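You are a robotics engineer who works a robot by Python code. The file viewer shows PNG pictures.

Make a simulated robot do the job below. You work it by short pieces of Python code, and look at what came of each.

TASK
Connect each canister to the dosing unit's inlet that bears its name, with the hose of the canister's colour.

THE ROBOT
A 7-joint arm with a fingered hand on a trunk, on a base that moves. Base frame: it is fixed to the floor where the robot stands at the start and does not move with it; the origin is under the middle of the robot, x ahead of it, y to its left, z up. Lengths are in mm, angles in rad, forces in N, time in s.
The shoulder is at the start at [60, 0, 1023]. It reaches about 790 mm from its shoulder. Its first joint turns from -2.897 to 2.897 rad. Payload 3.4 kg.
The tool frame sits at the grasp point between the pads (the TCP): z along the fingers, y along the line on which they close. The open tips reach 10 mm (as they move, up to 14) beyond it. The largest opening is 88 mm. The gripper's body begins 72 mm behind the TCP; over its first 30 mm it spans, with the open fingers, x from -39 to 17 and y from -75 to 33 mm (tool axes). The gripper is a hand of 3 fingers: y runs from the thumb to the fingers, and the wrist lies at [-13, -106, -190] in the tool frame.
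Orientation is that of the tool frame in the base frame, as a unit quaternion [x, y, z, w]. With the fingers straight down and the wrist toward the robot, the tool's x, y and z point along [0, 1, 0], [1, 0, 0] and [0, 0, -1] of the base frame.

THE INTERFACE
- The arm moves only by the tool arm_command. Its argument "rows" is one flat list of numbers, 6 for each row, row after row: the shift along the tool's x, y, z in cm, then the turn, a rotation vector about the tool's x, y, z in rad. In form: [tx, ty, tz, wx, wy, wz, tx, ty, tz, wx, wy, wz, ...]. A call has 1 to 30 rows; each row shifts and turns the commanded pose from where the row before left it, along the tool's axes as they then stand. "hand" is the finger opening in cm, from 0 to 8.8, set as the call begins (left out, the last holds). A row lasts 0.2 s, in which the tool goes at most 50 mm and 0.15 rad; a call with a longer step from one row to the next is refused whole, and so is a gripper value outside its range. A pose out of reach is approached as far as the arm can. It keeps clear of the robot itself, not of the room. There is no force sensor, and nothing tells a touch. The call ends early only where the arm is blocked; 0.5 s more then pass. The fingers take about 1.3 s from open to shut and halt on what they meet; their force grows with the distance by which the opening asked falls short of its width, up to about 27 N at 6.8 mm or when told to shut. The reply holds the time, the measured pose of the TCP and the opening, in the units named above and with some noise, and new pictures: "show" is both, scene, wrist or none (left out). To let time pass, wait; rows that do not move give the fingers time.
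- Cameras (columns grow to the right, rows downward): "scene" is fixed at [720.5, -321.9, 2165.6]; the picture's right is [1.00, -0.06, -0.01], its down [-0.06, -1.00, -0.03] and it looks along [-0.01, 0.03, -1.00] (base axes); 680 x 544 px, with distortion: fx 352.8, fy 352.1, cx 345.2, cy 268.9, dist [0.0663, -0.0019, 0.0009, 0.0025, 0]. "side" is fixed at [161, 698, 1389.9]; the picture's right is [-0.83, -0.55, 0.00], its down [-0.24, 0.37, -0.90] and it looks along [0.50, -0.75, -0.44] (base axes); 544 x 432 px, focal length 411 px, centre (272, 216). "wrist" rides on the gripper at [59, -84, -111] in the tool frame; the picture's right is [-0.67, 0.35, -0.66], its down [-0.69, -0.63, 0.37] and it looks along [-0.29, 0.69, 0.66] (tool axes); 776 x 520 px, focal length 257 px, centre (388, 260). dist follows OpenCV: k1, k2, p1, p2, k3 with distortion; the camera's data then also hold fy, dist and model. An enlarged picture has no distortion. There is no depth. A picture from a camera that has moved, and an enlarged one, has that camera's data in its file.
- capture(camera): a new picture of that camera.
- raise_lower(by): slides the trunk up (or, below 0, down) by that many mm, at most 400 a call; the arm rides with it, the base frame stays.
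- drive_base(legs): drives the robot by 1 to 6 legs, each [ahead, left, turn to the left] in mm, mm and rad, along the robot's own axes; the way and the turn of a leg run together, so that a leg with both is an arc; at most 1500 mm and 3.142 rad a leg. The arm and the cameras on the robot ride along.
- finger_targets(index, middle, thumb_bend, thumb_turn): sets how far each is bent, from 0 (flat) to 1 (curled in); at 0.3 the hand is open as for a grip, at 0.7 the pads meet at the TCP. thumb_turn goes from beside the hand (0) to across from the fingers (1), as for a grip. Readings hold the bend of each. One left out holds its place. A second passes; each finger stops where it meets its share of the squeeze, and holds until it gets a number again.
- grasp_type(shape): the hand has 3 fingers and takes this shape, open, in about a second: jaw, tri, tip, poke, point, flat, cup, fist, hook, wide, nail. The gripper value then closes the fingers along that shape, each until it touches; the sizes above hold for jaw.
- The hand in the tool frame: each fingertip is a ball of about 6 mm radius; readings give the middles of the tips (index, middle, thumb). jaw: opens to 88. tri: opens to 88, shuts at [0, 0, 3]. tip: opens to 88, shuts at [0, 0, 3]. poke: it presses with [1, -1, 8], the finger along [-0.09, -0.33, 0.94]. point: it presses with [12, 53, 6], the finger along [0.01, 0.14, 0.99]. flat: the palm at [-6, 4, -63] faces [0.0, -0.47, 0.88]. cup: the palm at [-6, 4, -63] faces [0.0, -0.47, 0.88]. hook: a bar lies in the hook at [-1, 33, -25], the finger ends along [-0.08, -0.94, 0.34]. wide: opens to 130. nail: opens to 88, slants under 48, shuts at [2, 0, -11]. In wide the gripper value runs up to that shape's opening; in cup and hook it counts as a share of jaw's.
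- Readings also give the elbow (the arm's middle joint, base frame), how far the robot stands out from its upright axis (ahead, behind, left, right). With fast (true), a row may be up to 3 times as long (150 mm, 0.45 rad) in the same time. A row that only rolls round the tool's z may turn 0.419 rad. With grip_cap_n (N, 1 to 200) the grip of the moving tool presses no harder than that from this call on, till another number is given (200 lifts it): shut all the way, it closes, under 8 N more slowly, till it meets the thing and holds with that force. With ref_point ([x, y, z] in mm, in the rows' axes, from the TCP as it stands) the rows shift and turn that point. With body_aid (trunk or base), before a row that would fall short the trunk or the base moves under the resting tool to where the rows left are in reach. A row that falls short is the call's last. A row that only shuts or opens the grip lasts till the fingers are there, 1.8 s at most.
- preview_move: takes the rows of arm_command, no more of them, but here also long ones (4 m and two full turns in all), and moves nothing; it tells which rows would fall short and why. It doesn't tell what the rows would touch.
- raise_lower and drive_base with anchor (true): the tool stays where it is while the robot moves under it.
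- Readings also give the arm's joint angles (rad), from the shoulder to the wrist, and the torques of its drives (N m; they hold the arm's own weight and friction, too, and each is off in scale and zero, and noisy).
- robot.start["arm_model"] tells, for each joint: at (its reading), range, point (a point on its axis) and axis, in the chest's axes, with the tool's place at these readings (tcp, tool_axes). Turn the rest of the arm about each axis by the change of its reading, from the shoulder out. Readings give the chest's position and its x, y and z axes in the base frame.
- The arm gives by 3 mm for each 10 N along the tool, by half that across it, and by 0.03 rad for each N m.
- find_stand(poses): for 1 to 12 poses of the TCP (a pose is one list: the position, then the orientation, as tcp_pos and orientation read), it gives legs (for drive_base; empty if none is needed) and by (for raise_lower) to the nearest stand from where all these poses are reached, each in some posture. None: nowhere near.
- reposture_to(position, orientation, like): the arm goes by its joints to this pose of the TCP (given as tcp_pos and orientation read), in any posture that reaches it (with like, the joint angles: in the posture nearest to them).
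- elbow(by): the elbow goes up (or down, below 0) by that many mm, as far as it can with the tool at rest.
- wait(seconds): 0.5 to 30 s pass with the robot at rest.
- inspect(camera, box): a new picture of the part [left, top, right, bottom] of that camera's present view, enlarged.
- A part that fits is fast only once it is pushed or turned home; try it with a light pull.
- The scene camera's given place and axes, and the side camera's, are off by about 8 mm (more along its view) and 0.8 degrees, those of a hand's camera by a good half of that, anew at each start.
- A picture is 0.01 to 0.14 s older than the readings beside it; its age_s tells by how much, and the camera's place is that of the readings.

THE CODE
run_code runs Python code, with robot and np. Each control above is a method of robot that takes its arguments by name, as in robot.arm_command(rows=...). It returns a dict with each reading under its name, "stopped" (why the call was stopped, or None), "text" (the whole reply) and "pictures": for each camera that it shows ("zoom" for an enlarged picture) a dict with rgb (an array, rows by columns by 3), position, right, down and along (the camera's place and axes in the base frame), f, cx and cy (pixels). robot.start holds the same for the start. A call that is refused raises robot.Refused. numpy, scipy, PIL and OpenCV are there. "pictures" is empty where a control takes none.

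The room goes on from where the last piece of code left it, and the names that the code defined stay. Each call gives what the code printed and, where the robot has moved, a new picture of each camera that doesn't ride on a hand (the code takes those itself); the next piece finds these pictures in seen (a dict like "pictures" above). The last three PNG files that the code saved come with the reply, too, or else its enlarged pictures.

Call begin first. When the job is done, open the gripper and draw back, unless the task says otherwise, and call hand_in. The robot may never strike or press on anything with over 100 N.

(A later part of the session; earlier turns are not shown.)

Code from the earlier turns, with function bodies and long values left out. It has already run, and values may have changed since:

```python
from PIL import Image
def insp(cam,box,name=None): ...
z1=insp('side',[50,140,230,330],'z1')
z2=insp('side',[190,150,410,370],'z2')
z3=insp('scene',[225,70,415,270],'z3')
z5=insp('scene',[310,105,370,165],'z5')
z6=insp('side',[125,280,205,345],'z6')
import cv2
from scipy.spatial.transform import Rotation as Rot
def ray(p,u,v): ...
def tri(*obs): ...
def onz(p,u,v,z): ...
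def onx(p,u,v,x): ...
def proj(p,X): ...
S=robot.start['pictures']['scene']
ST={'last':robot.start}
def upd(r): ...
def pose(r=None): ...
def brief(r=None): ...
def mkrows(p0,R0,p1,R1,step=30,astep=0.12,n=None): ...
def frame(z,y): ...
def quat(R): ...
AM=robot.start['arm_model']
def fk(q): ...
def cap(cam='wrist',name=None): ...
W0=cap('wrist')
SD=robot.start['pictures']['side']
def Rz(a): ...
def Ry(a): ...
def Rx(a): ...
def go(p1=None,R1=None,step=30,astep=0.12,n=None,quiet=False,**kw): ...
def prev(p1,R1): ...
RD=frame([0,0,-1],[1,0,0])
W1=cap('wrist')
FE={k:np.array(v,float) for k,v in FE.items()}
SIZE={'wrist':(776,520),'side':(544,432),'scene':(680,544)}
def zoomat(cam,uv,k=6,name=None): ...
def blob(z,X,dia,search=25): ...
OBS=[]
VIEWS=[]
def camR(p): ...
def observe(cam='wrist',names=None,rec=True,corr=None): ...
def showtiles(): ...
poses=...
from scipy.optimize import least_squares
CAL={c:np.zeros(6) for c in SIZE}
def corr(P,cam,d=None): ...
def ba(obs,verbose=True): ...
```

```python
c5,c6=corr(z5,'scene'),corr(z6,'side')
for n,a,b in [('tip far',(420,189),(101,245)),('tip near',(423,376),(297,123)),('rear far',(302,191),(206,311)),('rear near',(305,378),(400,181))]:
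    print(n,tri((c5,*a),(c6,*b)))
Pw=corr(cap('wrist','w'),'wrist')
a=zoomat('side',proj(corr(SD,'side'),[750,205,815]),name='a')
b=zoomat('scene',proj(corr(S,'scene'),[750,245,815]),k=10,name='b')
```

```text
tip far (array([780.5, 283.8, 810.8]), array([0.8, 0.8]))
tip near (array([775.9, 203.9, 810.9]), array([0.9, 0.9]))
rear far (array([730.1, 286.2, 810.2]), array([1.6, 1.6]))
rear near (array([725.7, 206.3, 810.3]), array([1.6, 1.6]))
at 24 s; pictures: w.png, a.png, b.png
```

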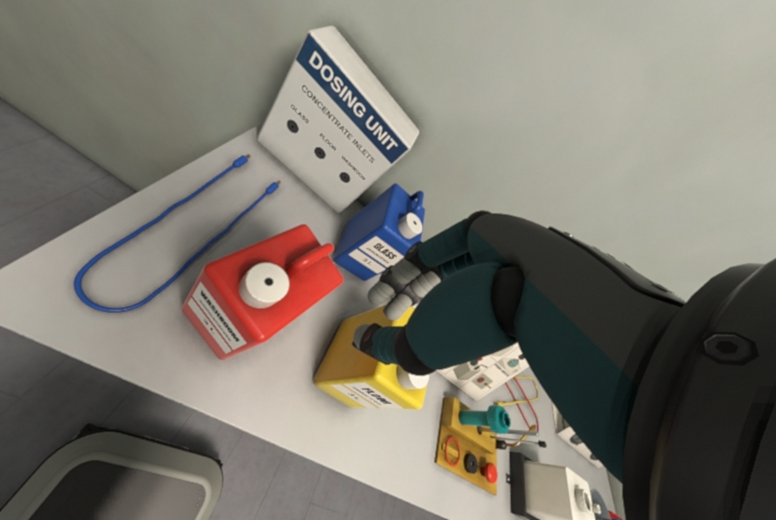

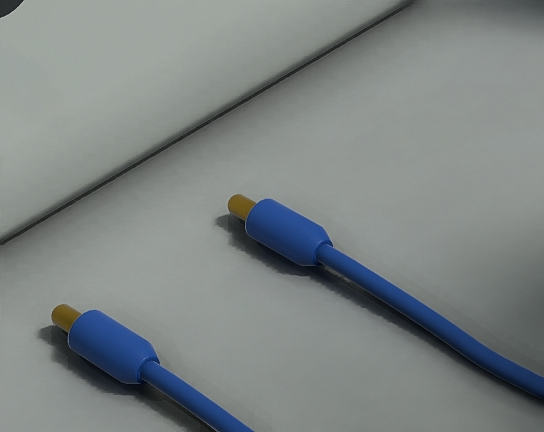

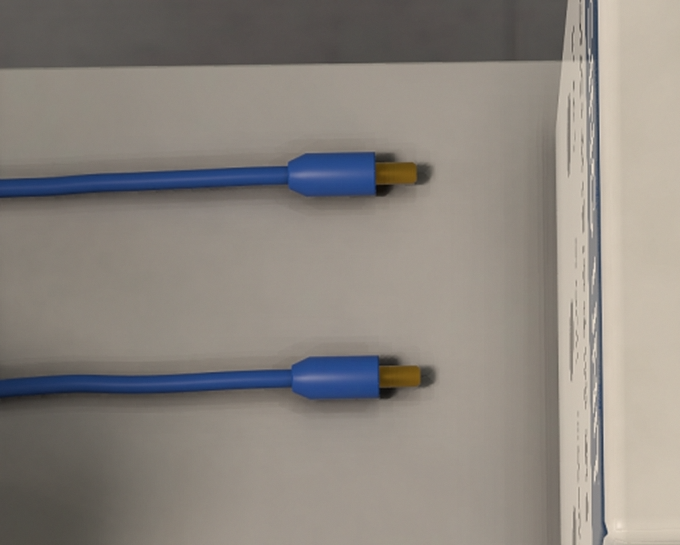

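```python
Sc=corr(S,'scene');Sd=corr(SD,'side');ZT=802.5
print('table FL',onz(Sc,236.5,116,ZT),'front',onz(Sc,236.5,260,ZT),onz(Sc,235,500,ZT),'left edge',onz(Sc,360,115,ZT),'back',onz(Sc,395,300,ZT),onz(Sc,398,500,ZT))
c3,c2,c1=corr(z3,'scene'),corr(z2,'side'),corr(z1,'side')
print('red top',[onz(c3,u,v,1002) for u,v in [(148,187),(257,226),(227,305),(117,264)]])
print('yel top',[onz(c3,u,v,1002) for u,v in [(144,395),(264,396),(262,482),(142,480)]])
print('blue top',[onz(c3,u,v,1002) for u,v in [(354,317),(472,299),(486,384),(366,402)]])
print('red handle',tri((c3,226,252),(c2,256,130)),'blue',tri((c3,465,337),(c2,125,42)))
print('unit',tri((c3,469,29),(c1,167,130)),tri((c3,471,249),(c1,391,55)))
print('card',tri((Sc,349,246),(corr(W0,'wrist'),402,131)),tri((Sc,311,251),(corr(W0,'wrist'),305,217)),onz(Sc,352,378,1076),onz(Sc,311,361,835))
pa=insp('side',[420,290,544,432],'a');pb=insp('scene',[100,140,240,280],'b')
```

```text
table FL [348.4 355.1 802.5] front [ 309.8 -205.3  802.5] [  259.2 -1093.6   802.5] left edge [828.4 327.4 802.5] back [ 911.8 -404.5  802.5] [  860.2 -1139.7   802.5]
red top [array([ 441.3,  176.8, 1002. ]), array([ 570.2,  119.5, 1002. ]), array([ 527.5,   25.5, 1002. ]), array([ 397.9,   85. , 1002. ])]
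yel top [array([ 420.5,  -76.7, 1002. ]), array([ 564.8,  -88.3, 1002. ]), array([ 555.4, -192. , 1002. ]), array([ 411.6, -179.2, 1002. ])]
blue top [array([ 679.9,   -0. , 1002. ]), array([ 824.1,   11.7, 1002. ]), array([ 833.3,  -92.8, 1002. ]), array([ 687.1, -104.3, 1002. ])]
red handle (array([ 533.7,   77.5, 1035.2]), array([2.6, 2.6])) blue (array([ 806.7,  -44.6, 1037.5]), array([3.5, 3.5]))
unit (array([ 836. ,  299. , 1081.1]), array([1.1, 1.1])) (array([ 820.9,   47.9, 1078.8]), array([0.6, 0.6]))
card (array([ 743.8, -207.6, 1070.2]), array([0.4, 0.4])) (array([ 601.3, -193.6,  817.1]), array([1.5, 1.5])) [ 723.2 -615.3 1076. ] [ 574.9 -607.4  835. ]
at 24 s; pictures: a.png, b.png
```

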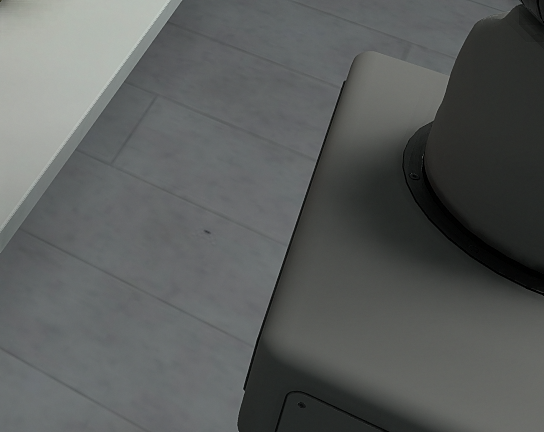

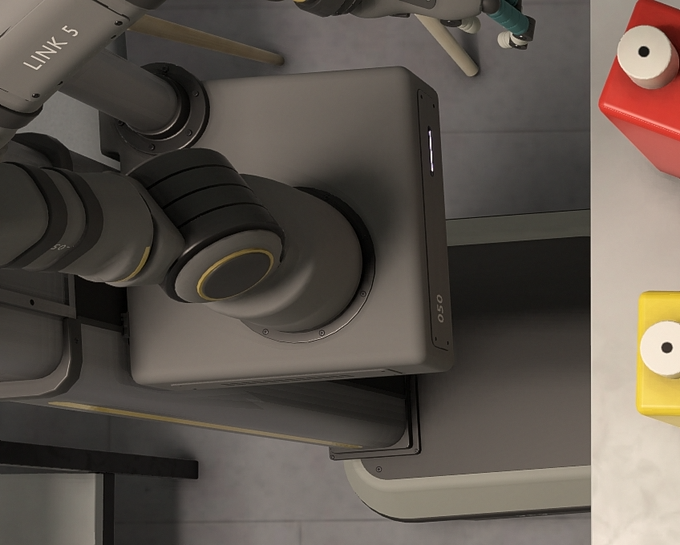

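```python
ca,cb=corr(pa,'side'),corr(pb,'scene')
print('platform top FR',tri((ca,358,54),(cb,422,368)),'top FL',tri((ca,262,345),(cb,408,70)))
X=tri((ca,358,54),(cb,422,368))[0]
o,d=ray(cb,453,368); 
for z in [740,760,780,800,820]: print(z,onz(cb,453,368,z))
print('base',onz(cb,380,515,200),onz(cb,580,212,200))
Wc=corr(W1,'wrist')
print('base front corners',tri((Wc,85,372),(Pw,80,437)),onz(Wc,128,470,200),onz(Pw,220,470,200),onz(Pw,85,432,200))
print('leg',onz(corr(W0,'wrist'),57,252,0))
print(robot.find_stand(poses=[[812,249,912]+quat(frame([.42,0,-.91],[0,1,0]))])['text'])
```

```text
platform top FR (array([ 173.2, -103.1,  852.6]), array([1.8, 1.8])) top FL (array([175.4, 183.5, 857.2]), array([0.9, 0.9]))
740 [156.6 -87.6 740. ]
760 [164.5 -90.8 760. ]
780 [172.3 -94.  780. ]
800 [180.2 -97.2 800. ]
820 [ 188.  -100.4  820. ]
base [-171.4 -203.9  200. ] [138.8 209.6 200. ]
base front corners (array([213.3, 190.8, -39.8]), array([20.3, 20.3])) [ 244.  -140.1  200. ] [ 222.9 -171.3  200. ] [226.9 189.5 200. ]
leg [410.5 294.3   0. ]
legs: [[300.0, 0.0, 0.0]]
by: -200.0
at 24 s; pictures: scene, side
```

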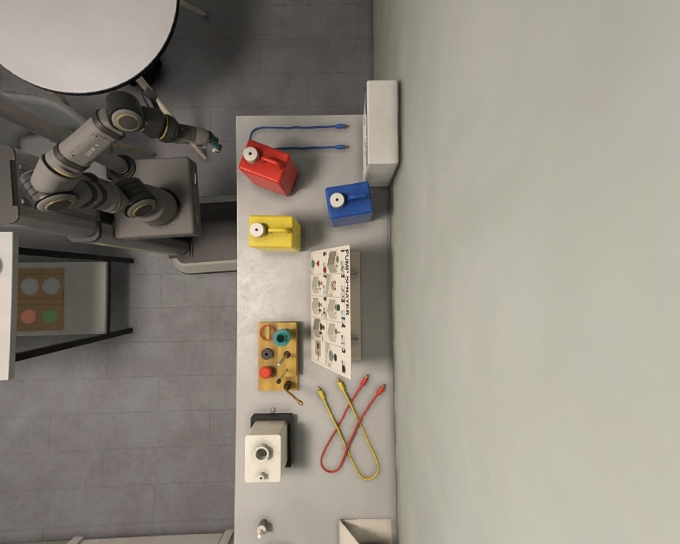

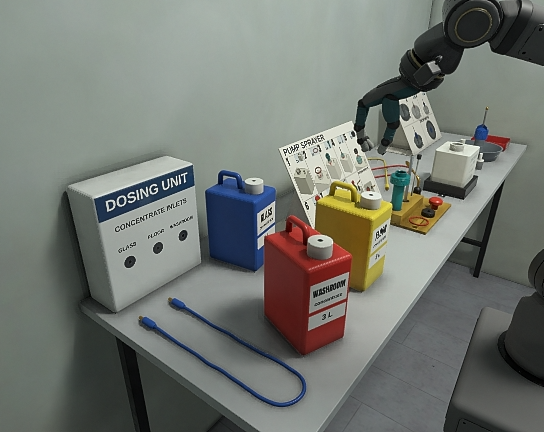

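```python
RNG=np.array(AM['range'])
def chest(r=None):
    r=r or ST['last'];return np.array(r['chest position'],float),np.array(r['chest axes'],float).T
def ik(p,R,q0,C=None,iters=150,pull=0.0,qref=None):
    cp,cR=C or chest();pt=cR.T@(np.array(p,float)-cp);Rt=cR.T@R;q=np.array(q0,float)
    for it in range(iters):
        t,Rr,P,A=fk(q)
        e=np.concatenate([(pt-t)/200,Rot.from_matrix(Rt@Rr.T).as_rotvec()])
        if np.linalg.norm(e)<2e-4 and (pull==0 or it>25): return q,True
        J=np.array([np.concatenate([np.cross(A[i],t-P[i])/200,A[i]]) for i in range(7)]).T
        Jp=J.T@np.linalg.inv(J@J.T+1e-3*np.eye(6));dq=Jp@e
        if pull and it<25: dq+=(np.eye(7)-Jp@J)@(np.array(qref)-q)*pull
        dq*=min(1,0.3/np.abs(dq).max());q=np.clip(q+dq,RNG[:,0]+.02,RNG[:,1]-.02)
    return q,np.linalg.norm(e)<5e-3
def box4(c,z0,z1):
    c=np.array(c,float);m=c.mean(0);u=(c[1]-c[0]+c[2]-c[3])/2;v=(c[3]-c[0]+c[2]-c[1])/2
    return (m,u/np.linalg.norm(u),np.linalg.norm(u)/2,np.linalg.norm(v)/2,z0,z1)
def boxl(a,b,w,z0,z1):
    a,b=np.array(a,float),np.array(b,float);u=b-a;return((a+b)/2,u/np.linalg.norm(u),np.linalg.norm(u)/2,w/2,z0,z1)
NI=np.array([0.9983,-0.0587,0]);LI=np.array([0.0587,0.9983,0]);UP=np.array([0,0,1.])
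BOX={'red':box4([(441,177),(570,119),(527,25),(398,85)],ZT,1005),'yel':box4([(420,-77),(565,-88),(555,-192),(412,-179)],ZT,1005),
'blue':box4([(680,0),(824,12),(833,-93),(687,-104)],ZT,1005),
'redH':boxl((478,104),(545,72),16,1000,1045),'yelH':boxl((485,-132),(558,-138),16,1000,1045),'blueH':boxl((753,-47),(825,-42),16,1000,1045),
'unit':boxl(FE['iF'][:2],FE['iF'][:2]+100*NI[:2],254,ZT,1083),'table':box4([(348,355),(955,320),(820,-2000),(215,-1960)],ZT-30,ZT),
'card':boxl((680,-410),(790,-416),420,ZT,1078),'card2':boxl((580,-405),(680,-410),420,ZT,985),
'wall':boxl((912,-404),(1112,-416),6000,0,3000)}
for n in 'RYB': BOX['cap'+n]=boxl(FE['c'+n][:2]-[21,0],FE['c'+n][:2]+[21,0],42,1000,1029.3)
def bdist(X,b):
    m,u,a,w,z0,z1=b;d=X[:,:2]-m
    q=np.column_stack([np.abs(d@u)-a,np.abs(d@[-u[1],u[0]])-w,np.abs(X[:,2]-(z0+z1)/2)-(z1-z0)/2])
    return np.linalg.norm(np.maximum(q,0),axis=1)+np.minimum(q.max(1),0)
HAND=[((10,32,-15),8),((-10,32,-15),8),((10,42,-35),9),((-12,42,-35),9),((8,30,-72),11),((-14,30,-72),11),((0,-32,-15),8),((0,-44,-35),10),((0,-38,-60),15),
((-8,0,-85),22),((-10,-25,-100),22),((-13,-52,-119),38),((-13,-70,-143),39),((-13,-88,-166),40),((63,-94,-120),28),((35,-72,-122),15)]
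def clear(q,C=None,top=2):
    cp,cR=C or chest();t,R,P,A=fk(q);pts=[];rs=[];nm=[]
    for c,r in HAND: pts.append(t+R@np.array(c,float));rs.append(r);nm.append('h%s'%(c,))
    for a,b,r,n in [(P[1],P[3],55,'upper'),(P[3],P[4],52,'fore'),(P[4],P[5],48,'fore')]:
        for s in np.linspace(0,1,8): pts.append(a+(b-a)*s);rs.append(r);nm.append(n)
    X=np.array(pts)@cR.T+cp;rs=np.array(rs);out=[]
    for n,b in BOX.items():
        d=bdist(X,b)-rs;i=d.argmin();out.append((int(d[i]),n,nm[i]))
    return sorted(out)[:top]
def gframe(ax,th,down=(0,0,-1),roll=0):
    # plug axis ax (towards pin), pin towards tool -x, fingers lean th deg towards pin
    ax=np.array(ax,float);ax/=np.linalg.norm(ax);d=np.array(down,float);d-=ax*(d@ax);d/=np.linalg.norm(d)
    d=Rot.from_rotvec(ax*np.radians(roll)).as_matrix()@d
    t=np.radians(th);z=d*np.cos(t)+ax*np.sin(t);x=-ax*np.cos(t)+d*np.sin(t)
    return np.column_stack([x,np.cross(z,x),z])
def qtry(p,R,C=None,q0=None):
    q0=ST['last']['joint angles'] if q0 is None else q0
    q,ok=ik(p,R,q0,C);return ok,np.round(q,2).tolist(),clear(q,C)
for bx,by in [(180,0),(130,150)]:
    C=(np.array([bx,by,1117.]),np.eye(3));print(bx,by)
    q0=[0,0.6,0,1.0,0,0.6,0]
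    for n in ['iG','iF','iW']:
        for roll in [0,-25,25]: print(n,roll,qtry(FE[n]-20*NI,gframe(NI,25,roll=roll),C,q0))
    print('pick far',qtry([745,285,811],gframe(NI,25),C,q0));print('pick near',qtry([740,205,811],gframe(NI,25),C,q0))
    for n in ['cR','cY','cB']:
        for az in [0,45,90,135]: print(n,az,qtry(FE[n]+20*UP,gframe(-UP,25,down=Rz(az)@[1,0,0]),C,[0.3,0,0,1.5,0,0.6,0]))
print(gframe(NI,25))
```

```text
180 0
iG 0 (True, [0.13, 1.15, 0.78, 1.15, -0.23, 0.46, -1.43], [(9, 'unit', 'h(-10, 32, -15)'), (87, 'redH', 'fore')])
iG -25 (True, [-0.28, 1.15, 0.37, 0.82, -0.37, 0.8, -1.17], [(9, 'unit', 'h(-10, 32, -15)'), (88, 'redH', 'upper')])
iG 25 (True, [0.5, 1.63, 1.36, 1.23, -0.52, 0.43, -1.59], [(2, 'blue', 'fore'), (2, 'yelH', 'upper')])
iF 0 (True, [0.36, 1.11, 0.84, 1.3, -0.17, 0.47, -1.59], [(9, 'unit', 'h(-10, 32, -15)'), (57, 'blue', 'h(63, -94, -120)')])
iF -25 (True, [-0.08, 0.99, 0.4, 1.12, -0.33, 0.67, -1.28], [(9, 'unit', 'h(-10, 32, -15)'), (96, 'table', 'h(10, 32, -15)')])
iF 25 (True, [0.69, 1.61, 1.34, 1.31, -0.41, 0.52, -1.74], [(-28, 'capB', 'fore'), (-24, 'blue', 'fore')])
iW 0 (True, [0.56, 1.11, 0.88, 1.37, -0.13, 0.53, -1.75], [(-16, 'blue', 'h(63, -94, -120)'), (9, 'unit', 'h(-10, 32, -15)')])
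iW -25 (True, [0.11, 0.91, 0.44, 1.29, -0.29, 0.61, -1.44], [(9, 'unit', 'h(-10, 32, -15)'), (30, 'blue', 'h(63, -94, -120)')])
iW 25 (True, [0.84, 1.59, 1.31, 1.31, -0.3, 0.65, -1.88], [(-48, 'capB', 'fore'), (-38, 'blue', 'h(-13, -70, -143)')])
pick far (True, [0.07, 1.24, 0.7, 1.38, -0.4, 0.12, -1.26], [(9, 'table', 'h(10, 32, -15)'), (20, 'redH', 'fore')])
pick near (True, [0.36, 1.23, 0.79, 1.56, -0.39, 0.12, -1.45], [(9, 'table', 'h(10, 32, -15)'), (28, 'redH', 'fore')])
cR 0 (np.False_, [0.18, -1.45, 1.58, 2.55, 0.27, 1.07, 2.8], [(9, 'capR', 'h(-10, 32, -15)'), (33, 'red', 'h(-10, 32, -15)')])
cR 45 (np.False_, [-2.84, -1.44, 1.58, 2.55, 0.78, 1.99, 2.98], [(52, 'yelH', 'upper'), (62, 'capY', 'upper')])
cR 90 (np.False_, [0.53, -1.45, 0.0, 2.55, 1.26, 1.35, -0.4], [(156, 'red', 'upper'), (170, 'capR', 'upper')])
cR 135 (True, [0.05, 0.18, -0.26, 2.43, 1.09, 1.5, -1.37], [(10, 'redH', 'h(-14, 30, -72)'), (13, 'capR', 'h(-10, 32, -15)')])
cY 0 (np.False_, [0.66, -1.45, 0.0, 2.55, -0.06, 0.48, 1.36], [(156, 'red', 'upper'), (170, 'capR', 'upper')])
cY 45 (np.False_, [0.23, -0.78, -1.37, 2.55, 0.73, 0.74, -0.9], [(92, 'capY', 'h(0, -32, -15)'), (93, 'yel', 'h(0, -32, -15)')])
cY 90 (True, [0.49, 0.46, -0.82, 2.2, 1.1, 1.81, -1.48], [(0, 'yelH', 'h(-10, 32, -15)'), (12, 'capY', 'h(-10, 32, -15)')])
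cY 135 (True, [0.6, 0.63, -0.38, 1.76, 0.67, 1.99, -1.56], [(-2, 'yelH', 'h(-10, 32, -15)'), (14, 'capY', 'h(-10, 32, -15)')])
cB 0 (True, [1.69, -1.14, 1.7, 2.28, 0.19, -0.06, 2.39], [(12, 'capB', 'h(-10, 32, -15)'), (26, 'redH', 'fore')])
cB 45 (True, [0.07, 0.25, -0.29, 2.33, 2.49, 0.77, -1.42], [(14, 'capB', 'h(-10, 32, -15)'), (26, 'yelH', 'h(-13, -70, -143)')])
cB 90 (True, [0.52, 0.64, -0.04, 1.68, 1.43, 1.25, -0.97], [(5, 'blueH', 'h(-10, 32, -15)'), (9, 'card', 'h(-13, -52, -119)')])
cB 135 (np.False_, [0.45, 1.51, 0.1, 0.11, 1.04, 1.99, -0.52], [(-16, 'card', 'h(-13, -70, -143)'), (-8, 'blueH', 'h(-10, 32, -15)')])
130 150
iG 0 (True, [0.35, 1.29, 0.83, 0.88, -0.13, 0.75, -1.78], [(9, 'unit', 'h(-10, 32, -15)'), (59, 'redH', 'fore')])
iG -25 (True, [0.02, 1.19, 0.43, 0.75, -0.28, 0.85, -1.53], [(9, 'unit', 'h(-10, 32, -15)'), (91, 'capR', 'upper')])
iG 25 (True, [0.55, 1.63, 1.32, 0.8, -0.23, 0.86, -1.94], [(-8, 'redH', 'fore'), (9, 'unit', 'h(-10, 32, -15)')])
iF 0 (True, [0.49, 1.29, 0.84, 0.87, -0.09, 0.85, -1.91], [(9, 'unit', 'h(-10, 32, -15)'), (57, 'blue', 'h(63, -94, -120)')])
iF -25 (True, [0.19, 1.13, 0.46, 0.88, -0.24, 0.82, -1.67], [(9, 'unit', 'h(-10, 32, -15)'), (96, 'table', 'h(10, 32, -15)')])
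iF 25 (True, [0.6, 1.63, 1.26, 0.66, -0.14, 1.05, -2.04], [(-24, 'blue', 'fore'), (-12, 'capB', 'fore')])
iW 0 (True, [0.56, 1.35, 0.83, 0.73, -0.06, 1.0, -2.03], [(-16, 'blue', 'h(63, -94, -120)'), (9, 'unit', 'h(-10, 32, -15)')])
iW -25 (True, [0.34, 1.14, 0.49, 0.89, -0.21, 0.85, -1.82], [(9, 'unit', 'h(-10, 32, -15)'), (30, 'blue', 'h(63, -94, -120)')])
iW 25 (np.False_, [0.48, 1.69, 1.23, 0.19, -0.08, 1.37, -2.12], [(-48, 'capB', 'fore'), (-38, 'blue', 'h(-13, -70, -143)')])
pick far (True, [0.48, 1.38, 0.89, 1.3, -0.37, 0.38, -1.68], [(-4, 'redH', 'fore'), (4, 'red', 'fore')])
pick near (True, [0.68, 1.39, 0.92, 1.32, -0.32, 0.47, -1.86], [(-15, 'redH', 'fore'), (7, 'red', 'fore')])
cR 0 (np.False_, [-0.78, -1.45, -0.01, 2.55, -1.25, 1.44, 2.97], [(189, 'red', 'upper'), (193, 'capR', 'upper')])
cR 45 (np.False_, [0.98, -1.45, -0.0, 2.55, 1.23, 1.07, -0.19], [(189, 'red', 'upper'), (193, 'capR', 'upper')])
cR 90 (True, [0.23, 0.19, -0.73, 2.48, 1.25, 1.5, -1.37], [(-6, 'redH', 'h(-10, 32, -15)'), (12, 'capR', 'h(-10, 32, -15)')])
cR 135 (True, [0.4, 0.51, -0.27, 1.94, 0.85, 1.8, -1.4], [(10, 'redH', 'h(-14, 30, -72)'), (13, 'capR', 'h(-10, 32, -15)')])
cY 0 (np.False_, [-0.25, -0.86, -1.45, 2.55, -0.03, -0.5, 0.39], [(85, 'capY', 'h(0, -32, -15)'), (100, 'yel', 'h(0, -32, -15)')])
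cY 45 (True, [0.53, 0.58, -0.95, 2.15, 1.7, 1.62, -1.18], [(14, 'capY', 'h(-10, 32, -15)'), (25, 'yelH', 'h(10, 32, -15)')])
cY 90 (True, [0.9, 0.87, -0.51, 1.41, 1.23, 1.97, -1.18], [(0, 'yelH', 'h(-10, 32, -15)'), (12, 'capY', 'h(-10, 32, -15)')])
cY 135 (np.False_, [1.05, 1.52, 0.7, 0.09, 0.17, 1.99, -0.88], [(-2, 'yel', 'h(0, -32, -15)'), (12, 'yelH', 'h(10, 32, -15)')])
cB 0 (True, [0.52, 0.44, 0.29, 2.04, 0.73, -0.71, 0.73], [(12, 'capB', 'h(-10, 32, -15)'), (26, 'redH', 'fore')])
cB 45 (True, [0.67, 0.57, 0.02, 1.8, 1.96, 0.76, -1.09], [(14, 'capB', 'h(-10, 32, -15)'), (26, 'yelH', 'h(-13, -70, -143)')])
cB 90 (True, [0.73, 1.22, 0.0, 0.64, 1.23, 1.51, -0.56], [(5, 'blueH', 'h(-10, 32, -15)'), (9, 'card', 'h(-13, -52, -119)')])
cB 135 (np.False_, [0.66, 1.33, -0.04, 0.41, 1.02, 1.93, -0.77], [(1, 'capB', 'h(-12, 42, -35)'), (14, 'blue', 'h(-10, 32, -15)')])
[[-0.9  0.1  0.4]
 [ 0.1  1.  -0. ]
 [-0.4  0.  -0.9]]
at 24 s; pictures: none, as the robot has not moved
```

```python
r=upd(robot.raise_lower(by=90));print(r['text'])
r=upd(robot.drive_base(legs=[[100,0,0]]));print(r['text'])
pa=insp('side',[380,260,544,432],'a');pb=insp('scene',[100,130,280,290],'b')
```

```text
clock: 25.0
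tcp_pos: [377.7, 81.0, 1290.6]
orientation: [0.766, 0.643, -0.003, 0.001]
width: 12.3
shape: jaw
bend: [0.64, 0.64, 0.65, 1.0]
fingertips: [[5.3, 13.2, 3.7], [-8.5, 12.4, 3.4], [0.0, -13.1, 2.7]]
joint angles: [-0.592, -0.372, -0.136, 1.677, -0.428, 1.307, 0.625]
joint torques: [0.79, -3.1, 0.52, -6.64, -0.15, -0.42, 0.07]
elbow: [8.9, -37.5, 1368.5]
trunk travel left (down, up): [-586.0, 4.0]
robot x, y, heading: [2.2, 2.1, -0.001]
stands out: [423.0, 245.0, 240.0, 236.0]
chest position: [-0.8, 0.9, 1111.8]
chest axes: [[1.0, 0.0, 0.0008], [0.0, 1.0, -0.0005], [-0.0008, 0.0005, 1.0]]
clock: 26.3
tcp_pos: [477.9, 82.5, 1292.1]
orientation: [0.766, 0.643, -0.001, 0.002]
width: 12.3
shape: jaw
bend: [0.64, 0.64, 0.65, 1.0]
fingertips: [[5.3, 13.2, 3.7], [-8.5, 12.4, 3.4], [0.1, -13.7, 3.7]]
joint angles: [-0.592, -0.37, -0.136, 1.672, -0.426, 1.311, 0.623]
joint torques: [0.48, -2.79, 0.33, -5.89, -0.26, -0.68, 0.19]
elbow: [112.2, -38.9, 1363.5]
trunk travel left (down, up): [-585.0, 5.0]
robot x, y, heading: [102.4, 1.2, 0.001]
stands out: [422.0, 245.0, 240.0, 238.0]
chest position: [99.6, -0.1, 1111.9]
chest axes: [[1.0, 0.0, 0.0017], [0.0, 1.0, -0.0006], [-0.0017, 0.0006, 1.0]]
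at 26 s; pictures: scene, side, a.png, b.png
```

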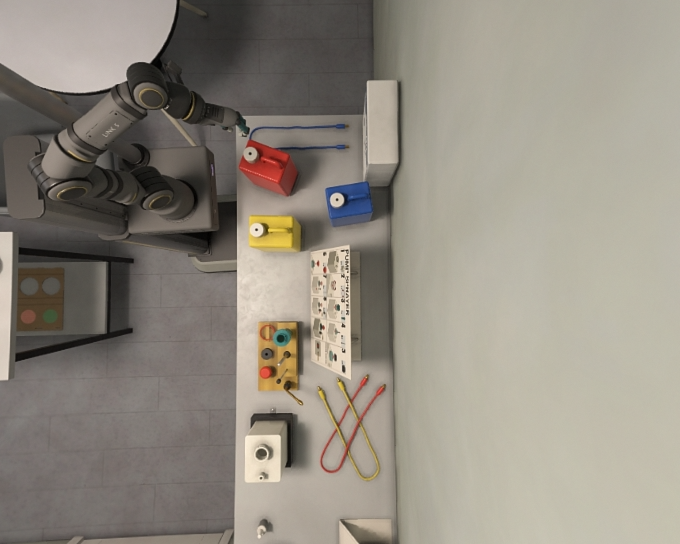

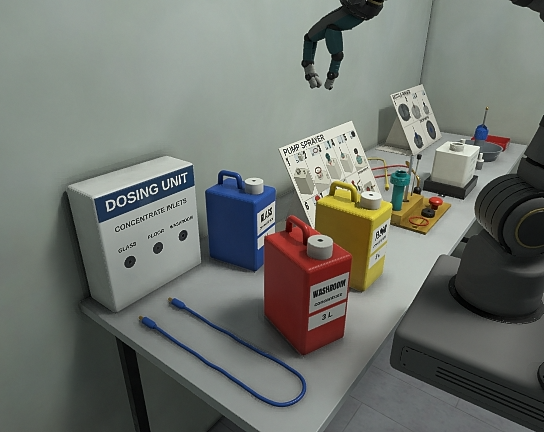

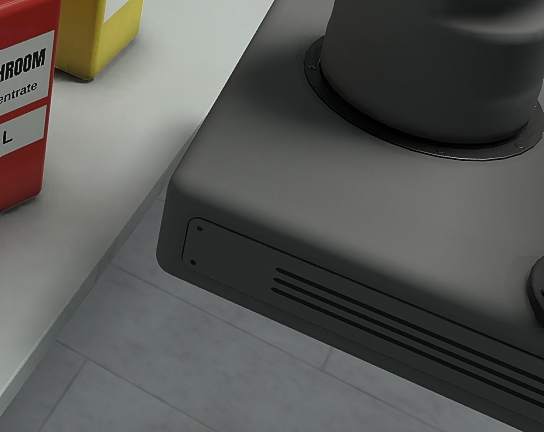

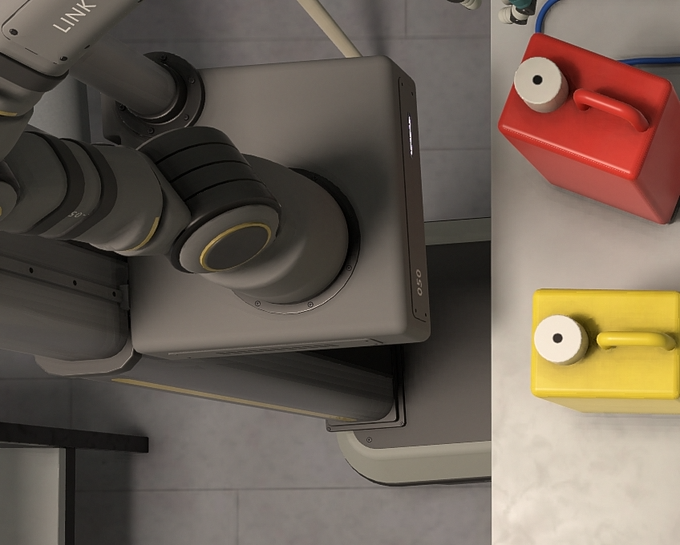

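```python
ca,cb=corr(pa,'side'),corr(pb,'scene')
Xb=tri((ca,162,266),(cb,416,80));print('bottom FL',Xb,'top FL',tri((ca,178,185),(cb,392,60)))
if Xb[0][2]>850:
    r=upd(robot.drive_base(legs=[[72,0,0]]));print(r['robot x, y, heading'],r['stopped']);brief()
    upd(robot.wait(seconds=1.5))
    o=observe('wrist',corr=corr)
    for n,(z,u,v) in o.items():
        oo,d=ray(corr(z,'wrist'),u,v);e=FE[n]-oo;print(n,(oo+d*(e@d))-FE[n])
    showtiles()
```

```text
bottom FL (array([273.9, 185.2, 879.2]), array([3.6, 3.6])) top FL (array([273.3, 182.4, 945. ]), array([3.3, 3.3]))
[175.3, -0.6, 0.003] None
t 27.4 p [ 551.    80.8 1292.3] w 12.3 stop None q [-0.59, -0.37, -0.14, 1.67, -0.43, 1.31, 0.62] elb [186.0, -39.2, 1368.1]
cR none; cY d13 dia 12.7/7.0; cB d5 dia 8.7/6.7; iG d3 dia 32.0/15.3; iF d3 dia 30.1/15.3; iW d3 dia 28.7/15.3; 
cY [-1.7 -0.8  0.8]
cB [-0.9 -1.2  0.1]
iG [-0.6 -0.7 -0.5]
iF [-0.7 -0.7 -0.5]
iW [-0.8 -0.9 -0.4]
at 29 s; pictures: scene, side, tiles.png
```

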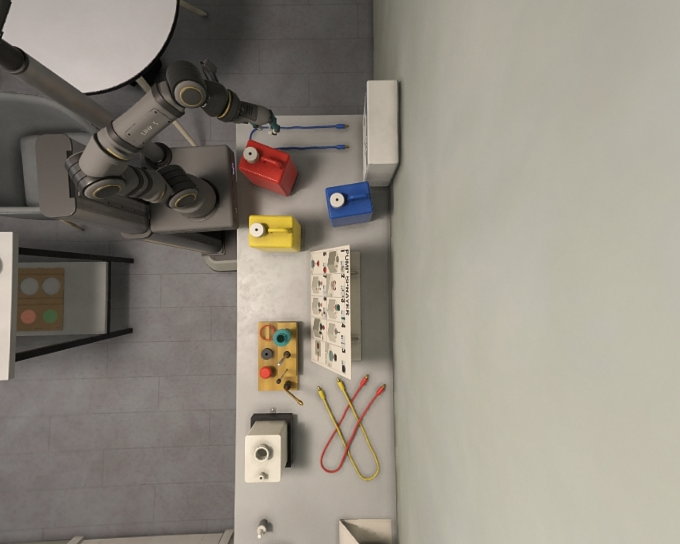

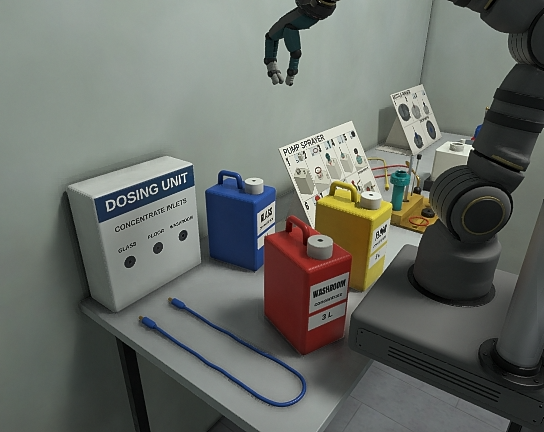

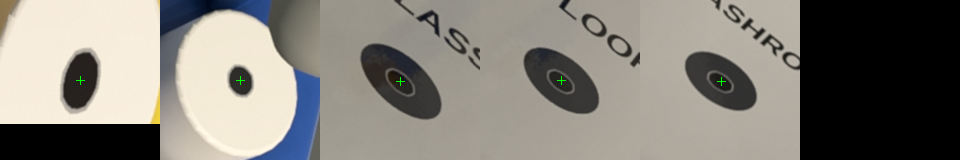

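```python
def simpath(p1,R1,n=10,verbose=True):
    p0,R0=pose();q=np.array(ST['last']['joint angles']);rv=Rot.from_matrix(R0.T@R1).as_rotvec();worst=(999,)
    for s in np.linspace(0,1,n+1)[1:]:
        q,ok=ik(p0+(np.array(p1)-p0)*s,R0@Rot.from_rotvec(rv*s).as_matrix(),q)
        c=clear(q)[0];worst=min(worst,c+(round(s,2),))
        if not ok: print('ik fail at',s)
    if verbose: print('sim q',np.round(q,2).tolist(),'worst',worst,'end',clear(q,top=3))
    return worst
G=gframe(NI,25)
simpath([680,220,1180],G);prev([680,220,1180],G)
go([680,220,1180],G);upd(robot.wait(seconds=0.6));observe('wrist',corr=corr)
print(clear(ST['last']['joint angles']))
simpath([700,250,1050],G)
cap('wrist','w');
```

```text
sim q [-0.96, 0.22, -0.76, 1.53, 0.8, 0.98, -1.7] worst (158, 'red', 'upper', np.float64(0.1)) end [(158, 'red', 'upper'), (172, 'yel', 'upper'), (174, 'capR', 'upper')]
every row is in reach
fingertips at the last pose, as now bent (base frame): [[679.0, 234.0, 1175.0], [691.0, 233.0, 1182.0], [681.0, 206.0, 1178.0]]
t 32.9 p [ 681.1  220.8 1180.7] w 12.3 stop None q [-0.87, 0.2, -0.65, 1.53, 0.76, 0.96, -1.69] elb [297.7, 48.6, 1362.3]
   err [1.1 0.8 0.7] [0.27, -0.21, 0.02]
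iG d13 dia 32.2/15.3; iF d17 dia 36.6/15.9; iW none; 
[(158, 'red', 'upper'), (172, 'yel', 'upper')]
sim q [-0.79, 0.42, -0.52, 1.68, 1.09, 0.72, -2.01] worst (98, 'redH', 'h(63, -94, -120)', np.float64(1.0)) end [(98, 'redH', 'h(63, -94, -120)'), (107, 'red', 'h(63, -94, -120)'), (120, 'unit', 'h(-10, 32, -15)')]
at 34 s; pictures: scene, side, w.png
```

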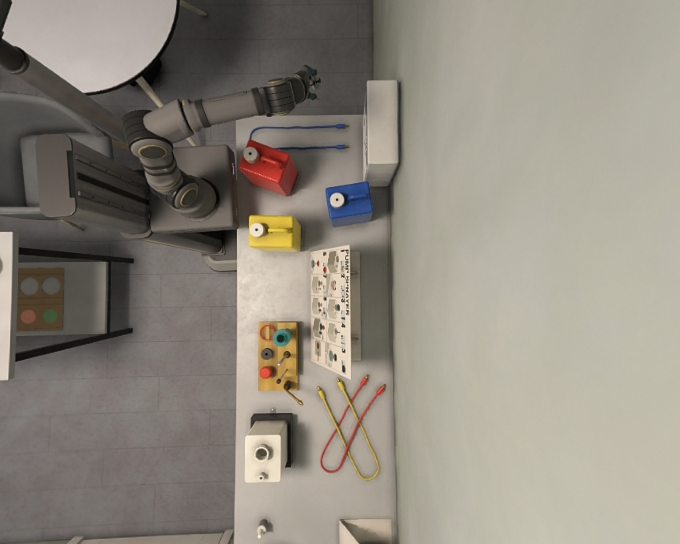

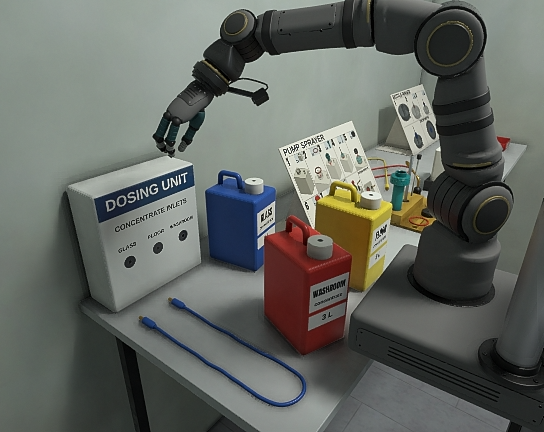

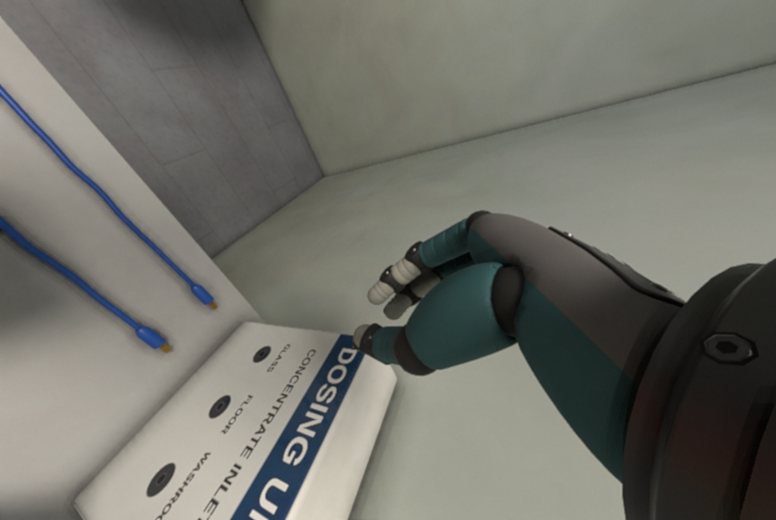

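```python
def goc(p1,R1=None,tol=0.4,tries=3,**kw):
    R1=pose()[1] if R1 is None else R1;p1=np.array(p1,float)
    r=go(p1,R1,quiet=True,**kw)
    for i in range(tries):
        if r['stopped']: break
        p,R=pose()
        if np.linalg.norm(p-p1)<tol and np.linalg.norm(Rot.from_matrix(R@R1.T).as_rotvec())<0.005: break
        if np.linalg.norm(p-p1)>15: print('LARGE ERR');break
        r=go(p1,R1,quiet=True)
    p,R=pose();brief();print('   err',p-p1,np.round(np.degrees(Rot.from_matrix(R@R1.T).as_rotvec()),2).tolist(),clear(ST['last']['joint angles']))
    return r
for p,R in [([700,250,1060],G),([730,280,990],gframe(NI,25,roll=-20)),([730,290,900],G)]:
    w=simpath(p,R)
    if w[0]<25: break
    goc(p,R);upd(robot.wait(seconds=0.6));observe('wrist',corr=corr)
showtiles();cap('wrist','w');ba(OBS)
```

```text
sim q [-0.8, 0.41, -0.54, 1.66, 1.06, 0.73, -1.98] worst (105, 'redH', 'h(63, -94, -120)', np.float64(1.0)) end [(105, 'redH', 'h(63, -94, -120)'), (116, 'red', 'h(63, -94, -120)'), (120, 'unit', 'h(-10, 32, -15)')]
t 37.0 p [ 701.3  247.4 1059. ] w 12.3 stop None q [-0.82, 0.41, -0.57, 1.67, 1.08, 0.74, -2.0] elb [334.4, 82.8, 1339.4]
   err [ 1.3 -2.6 -1. ] [0.13, -0.07, 0.11] [(104, 'redH', 'h(63, -94, -120)'), (116, 'red', 'h(63, -94, -120)')]
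iG d18 dia 32.0/19.2; iF none; 
sim q [-0.95, 0.8, -0.68, 1.31, 0.8, 0.79, -1.64] worst (92, 'unit', 'h(-10, 32, -15)', np.float64(1.0)) end [(92, 'unit', 'h(-10, 32, -15)'), (123, 'red', 'h(63, -94, -120)'), (143, 'redH', 'h(63, -94, -120)')]
t 40.3 p [729.6 279.8 989.5] w 12.3 stop None q [-0.96, 0.81, -0.7, 1.3, 0.81, 0.8, -1.65] elb [372.4, 156.6, 1270.0]
   err [-0.4 -0.2 -0.5] [-0.03, 0.26, 0.02] [(92, 'unit', 'h(-10, 32, -15)'), (124, 'red', 'h(63, -94, -120)')]
iG d13 dia 30.7/21.0; iF none; 
sim q [-0.6, 0.82, -0.24, 1.53, 1.44, 0.52, -2.39] worst (68, 'red', 'h(63, -94, -120)', np.float64(1.0)) end [(68, 'red', 'h(63, -94, -120)'), (89, 'redH', 'fore'), (93, 'unit', 'h(-10, 32, -15)')]
t 43.7 p [729.  289.1 900.3] w 12.3 stop None q [-0.59, 0.82, -0.23, 1.53, 1.44, 0.52, -2.39] elb [417.4, 111.3, 1263.8]
   err [-1.  -0.9  0.3] [-0.2, 0.05, 0.03] [(66, 'red', 'h(63, -94, -120)'), (88, 'redH', 'fore')]
iG d27 dia 34.8/27.5; 
wrist [ 2.2 -3.   6.9] [0.53, -0.26, -0.73] sd [0.9 0.6 0.7]
side [-1.5  3.  -2.1] [0.22, -0.19, -0.52] sd [2.  2.2 1.2]
scene [ 2.  -2.4 -6.9] [0.39, 0.91, 0.62] sd [7.4 6.4 3.2]
cB [ 716.3  -50.2 1027.7] [0.5 0.4 1. ]
cR [ 444.8  119.6 1027.4] [0.3 0.5 1. ]
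cY [ 448.2 -130.  1027.7] [0.4 0.6 1.1]
iF [826.2 172.3 910.2] [0.4 0.3 0.9]
iG [830.5 247.1 910.1] [0.4 0.3 0.9]
iW [821.8  97.6 910.3] [0.5 0.3 1. ]
rms 0.4295762479819711
0 wr cR [ 0.3 -0.4] | 0 wr cY [-0.1 -0.9] | 0 wr iG [-0.5  0.3] | 0 wr iF [-0.5  0.1] | 0 wr iW [-0.5 -0. ] | 1 si cR [-0. -0.] | 1 si cY [0.1 0. ] | 1 si cB [-0.1 -0.1] | 1 si iG [0.1 0. ] | 1 si iF [0. 0.] | 1 si iW [-0.1  0. ] | 2 sc cR [ 0.1 -0. ] | 2 sc cY [-0.1  0.1] | 2 sc cB [ 0.  -0.1] | 3 wr cY [0.  0.3] | 3 wr cB [-0.1  0.4] | 3 wr iG [-0.1  0.3] | 3 wr iF [-0.1  0.4] | 3 wr iW [-0.1  0.4] | 4 wr cB [-0.4  0.6] | 4 wr iF [-0.7  0. ] | 4 wr iW [-0.5  0.1] | 5 wr cR [-0.2 -0.1] | 5 wr cY [ 0.4 -0.4] | 5 wr cB [ 0.4 -0.8] | 5 wr iG [-0.2 -0.4] | 5 wr iF [-0.  -0.6] | 5 wr iW [ 0.1 -0.8] | 6 wr cR [0.  0.4] | 6 wr cY [0.2 0.5] | 6 wr iG [0.1 0.5] | 6 wr iF [0.2 0.5] | 6 wr iW [0.3 0.4] | 7 wr cR [0.1 0.5] | 7 wr cB [1.  0.1] | 7 wr iG [ 0.3 -0.3] | 7 wr iF [ 0.5 -0.1] | 7 wr iW [ 0.7 -0.1] | 8 wr cY [-0.3 -1.9] | 8 wr cB [-0.5 -1.2] | 8 wr iG [ 0.  -0.7] | 8 wr iF [ 0.  -0.8] | 8 wr iW [-0.1 -1. ] | 9 wr iG [0.1 0. ] | 9 wr iF [0.2 0.1] | 10 wr iG [ 0.3 -0.1] | 11 wr iG [-0.5  0.2] | 12 wr iG [ 0.1 -0.1] |
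at 44 s; pictures: scene, side, tiles.png, w.png
```

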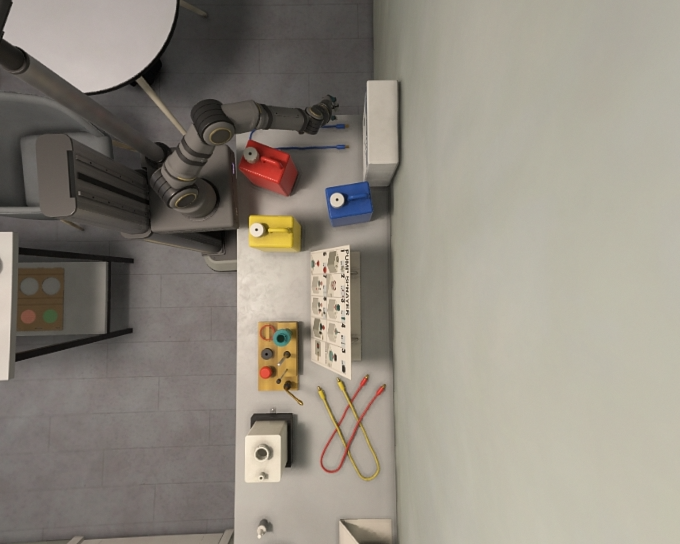

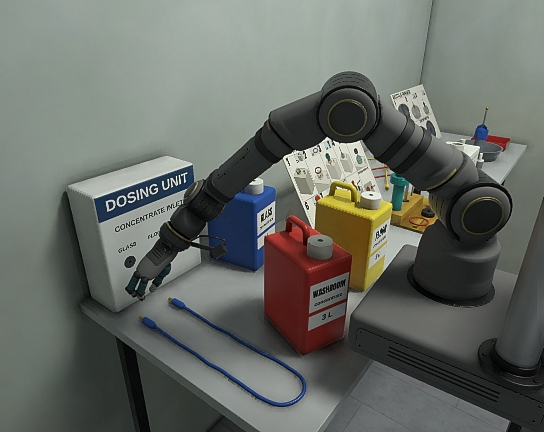

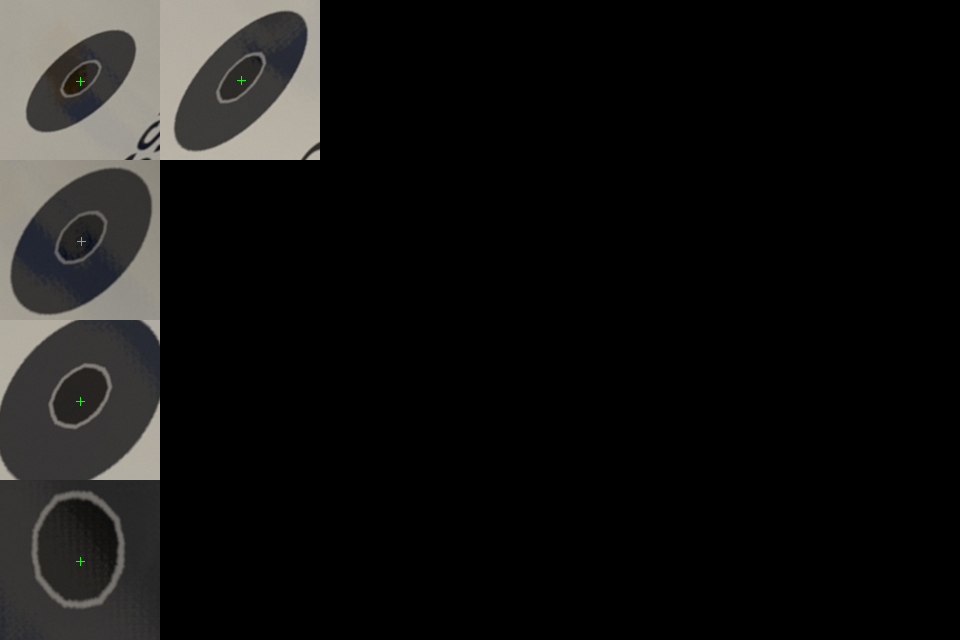

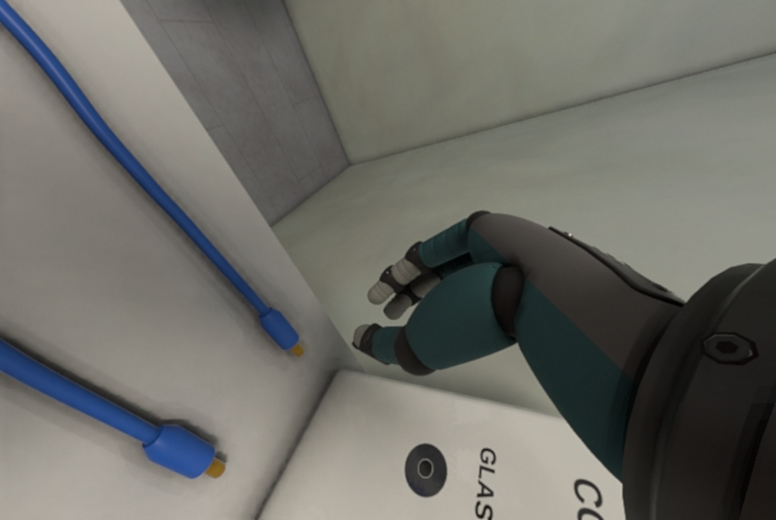

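```python
def ba(obs,verbose=True):
    names=sorted({o['n'] for o in obs});cams=list(SIZE)
    x0=np.concatenate([np.concatenate([CAL[c] for c in cams])]+[FE[n] for n in names])
    def res(x,raw=False):
        out=[]
        for o in obs:
            d=x[6*cams.index(o['cam']):][:6];X=x[18+3*names.index(o['n']):][:3]
            R=o['R']@Rot.from_rotvec(d[3:]).as_matrix();c=R.T@(X-o['pos']-o['R']@d[:3])
            nn,rr=(R.T@NI,13.) if o['n'][0]=='i' else (R.T@UP,4.3) if o['n'][0]=='c' else (UP,0)
            Q=np.outer(c,c)-rr*rr*(np.eye(3)-np.outer(nn,nn));ce=Q[:2,2]/Q[2,2]
            e=(ce-[o['x'],o['y']])*c[2]/np.sqrt(1+o['x']**2+o['y']**2)
            out+=list(e if raw else e/0.3)
        if raw: return np.array(out).reshape(-1,2)
        for i,c in enumerate(cams):
            s=0.5 if c=='wrist' else 1
            out+=list(x[6*i:6*i+3]/(8*s))+list(x[6*i+3:6*i+6]/(0.014*s))
        return np.array(out)
    s=least_squares(res,x0,x_scale='jac',loss='soft_l1')
    sd=np.sqrt(np.diag(np.linalg.inv(s.jac.T@s.jac)))
    for i,c in enumerate(cams):
        CAL[c]=s.x[6*i:6*i+6];print(c,CAL[c][:3],np.round(np.degrees(CAL[c][3:]),2).tolist(),'sd',sd[6*i:6*i+3])
    for i,n in enumerate(names):
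        FE[n]=s.x[18+3*i:21+3*i];print(n,FE[n],sd[18+3*i:21+3*i])
    e=res(s.x,True);print('rms',np.sqrt((e**2).mean()))
    if verbose:
        for o,ee in zip(obs,e): print(o['view'],o['cam'][:2],o['n'],ee,end=' | ')
        print()
ba(OBS)
def overlay(z,cam,balls=(),lines=(),name='ov'):
    c=corr(z,cam);im=np.ascontiguousarray(z['rgb'].copy())
    for X,r in balls:
        uv=proj(c,X);d=(np.array(X)-c['position'])
        v=d/np.linalg.norm(d);a=np.cross(v,[0.3,0.2,1]);a/=np.linalg.norm(a);b=np.cross(v,a)
        pts=np.array([proj(c,X+r*(np.cos(t)*a+np.sin(t)*b)) for t in np.linspace(0,2*np.pi,40)])
        cv2.polylines(im,[np.round(pts*16).astype(np.int32)],True,(0,255,0),1,cv2.LINE_AA,4)
    for L in lines:
        pts=np.array([proj(c,X) for X in L]);cv2.polylines(im,[np.round(pts*16).astype(np.int32)],False,(255,0,255),1,cv2.LINE_AA,4)
    if name: Image.fromarray(im).save(name+'.png')
    return im
def tips(r=None):
    r=r or ST['last'];p,R=pose(r);return [p+R@np.array(t) for t in r['fingertips']]
def zoomX(cam,X,k=6):
    P=corr(cap(cam),cam);return zoomat(cam,proj(P,X),k)
p,R=pose()
for cam in ['side','wrist','scene']:
    overlay(zoomX(cam,p,8 if cam!='scene' else 12),cam,[(t,6) for t in tips()],name='ov'+cam)
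print(pose()[0])
def rel(d,n=1,**kw):
    p,R=pose();row=list(R.T@np.array(d,float)/10/n)+[0,0,0]
    return upd(robot.arm_command(rows=[float(x) for x in row]*n,**kw))
for d in [(0,0,0),(0,0,0),(1,0,0),(1,0,0),(1,0,0),(0,1,0),(0,1,0),(0,0,1),(0,0,1),(-1,0,0),(-1,0,0),(0,-1,0),(0,-1,0),(0,0,-1),(0,0,-1)]:
    r=rel(d);a=pose()[0];upd(robot.wait(seconds=0.6));print(d,a,pose()[0])
```

```text
wrist [ 2.1 -2.8  6.4] [0.54, -0.26, -0.72] sd [0.9 0.6 0.7]
side [-1.5  3.3 -2.7] [0.24, -0.18, -0.53] sd [2.  2.3 1.2]
scene [ 1.7 -2.8 -7.6] [0.37, 0.91, 0.62] sd [7.4 6.5 3.3]
cB [ 716.2  -50.2 1027.7] [0.5 0.4 1. ]
cR [ 444.5  119.7 1027.4] [0.3 0.5 1. ]
cY [ 447.9 -130.  1027.8] [0.4 0.6 1.1]
iF [826.  172.4 910. ] [0.4 0.3 0.9]
iG [830.4 247.1 909.8] [0.4 0.3 0.8]
iW [821.6  97.7 910.1] [0.4 0.3 0.9]
rms 0.43673910745755945
0 wr cR [ 0.2 -0.4] | 0 wr cY [-0.2 -1.1] | 0 wr iG [-0.6  0.3] | 0 wr iF [-0.6  0.1] | 0 wr iW [-0.5 -0. ] | 1 si cR [-0. -0.] | 1 si cY [0.1 0.1] | 1 si cB [-0.1 -0.1] | 1 si iG [0.1 0. ] | 1 si iF [ 0.1 -0. ] | 1 si iW [-0.1  0. ] | 2 sc cR [ 0.1 -0. ] | 2 sc cY [-0.1  0.1] | 2 sc cB [ 0.  -0.1] | 3 wr cY [0.  0.3] | 3 wr cB [-0.2  0.4] | 3 wr iG [-0.1  0.4] | 3 wr iF [-0.1  0.4] | 3 wr iW [-0.1  0.5] | 4 wr cB [-0.3  0.6] | 4 wr iF [-0.7  0. ] | 4 wr iW [-0.5  0.1] | 5 wr cR [-0.2 -0.1] | 5 wr cY [ 0.4 -0.4] | 5 wr cB [ 0.4 -0.7] | 5 wr iG [-0.3 -0.4] | 5 wr iF [-0.  -0.6] | 5 wr iW [ 0.1 -0.8] | 6 wr cR [0.  0.4] | 6 wr cY [0.3 0.4] | 6 wr iG [0.  0.4] | 6 wr iF [0.2 0.5] | 6 wr iW [0.3 0.4] | 7 wr cR [0.1 0.5] | 7 wr cB [0.9 0.1] | 7 wr iG [ 0.2 -0.2] | 7 wr iF [ 0.5 -0. ] | 7 wr iW [ 0.7 -0. ] | 8 wr cY [-0.3 -2. ] | 8 wr cB [-0.5 -1.2] | 8 wr iG [ 0.  -0.7] | 8 wr iF [ 0.1 -0.9] | 8 wr iW [-0.1 -1. ] | 9 wr iG [ 0.1 -0.1] | 9 wr iF [0.2 0. ] | 10 wr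 iG [ 0.3 -0.2] | 11 wr iG [-0.4  0.2] | 12 wr iG [0.1 0.1] | 
[729.2 289.1 900.6]
(0, 0, 0) [729.2 289.1 900.6] [729.2 289.1 900.6]
(0, 0, 0) [729.2 289.1 900.6] [729.2 289.1 900.6]
(1, 0, 0) [729.2 289.1 899. ] [729.2 289.1 898.9]
(1, 0, 0) [730.6 289.4 899.8] [730.5 289.4 899.7]
(1, 0, 0) [733.1 289.9 898.7] [733.1 289.9 898.6]
(0, 1, 0) [733.1 289.9 898.6] [733.1 290.  898.6]
(0, 1, 0) [732.7 292.1 899.5] [732.4 291.9 900. ]
(0, 0, 1) [732.4 291.9 900. ] [732.4 291.6 899.5]
(0, 0, 1) [732.3 291.6 899.5] [732.5 290.3 900.8]
(-1, 0, 0) [732.  289.8 901.4] [732.  289.8 901.4]
(-1, 0, 0) [731.  291.1 900.9] [731.1 291.1 901. ]
(0, -1, 0) [731.1 291.1 901. ] [731.1 291.1 901. ]
(0, -1, 0) [731.  288.5 901.1] [730.9 288.3 901.5]
(0, 0, -1) [730.8 288.3 901. ] [730.8 288.3 900.9]
(0, 0, -1) [731.6 289.4 899.9] [731.6 289.2 899.8]
at 60 s; pictures: scene, side, ovside.png, ovwrist.png, ovscene.png
```

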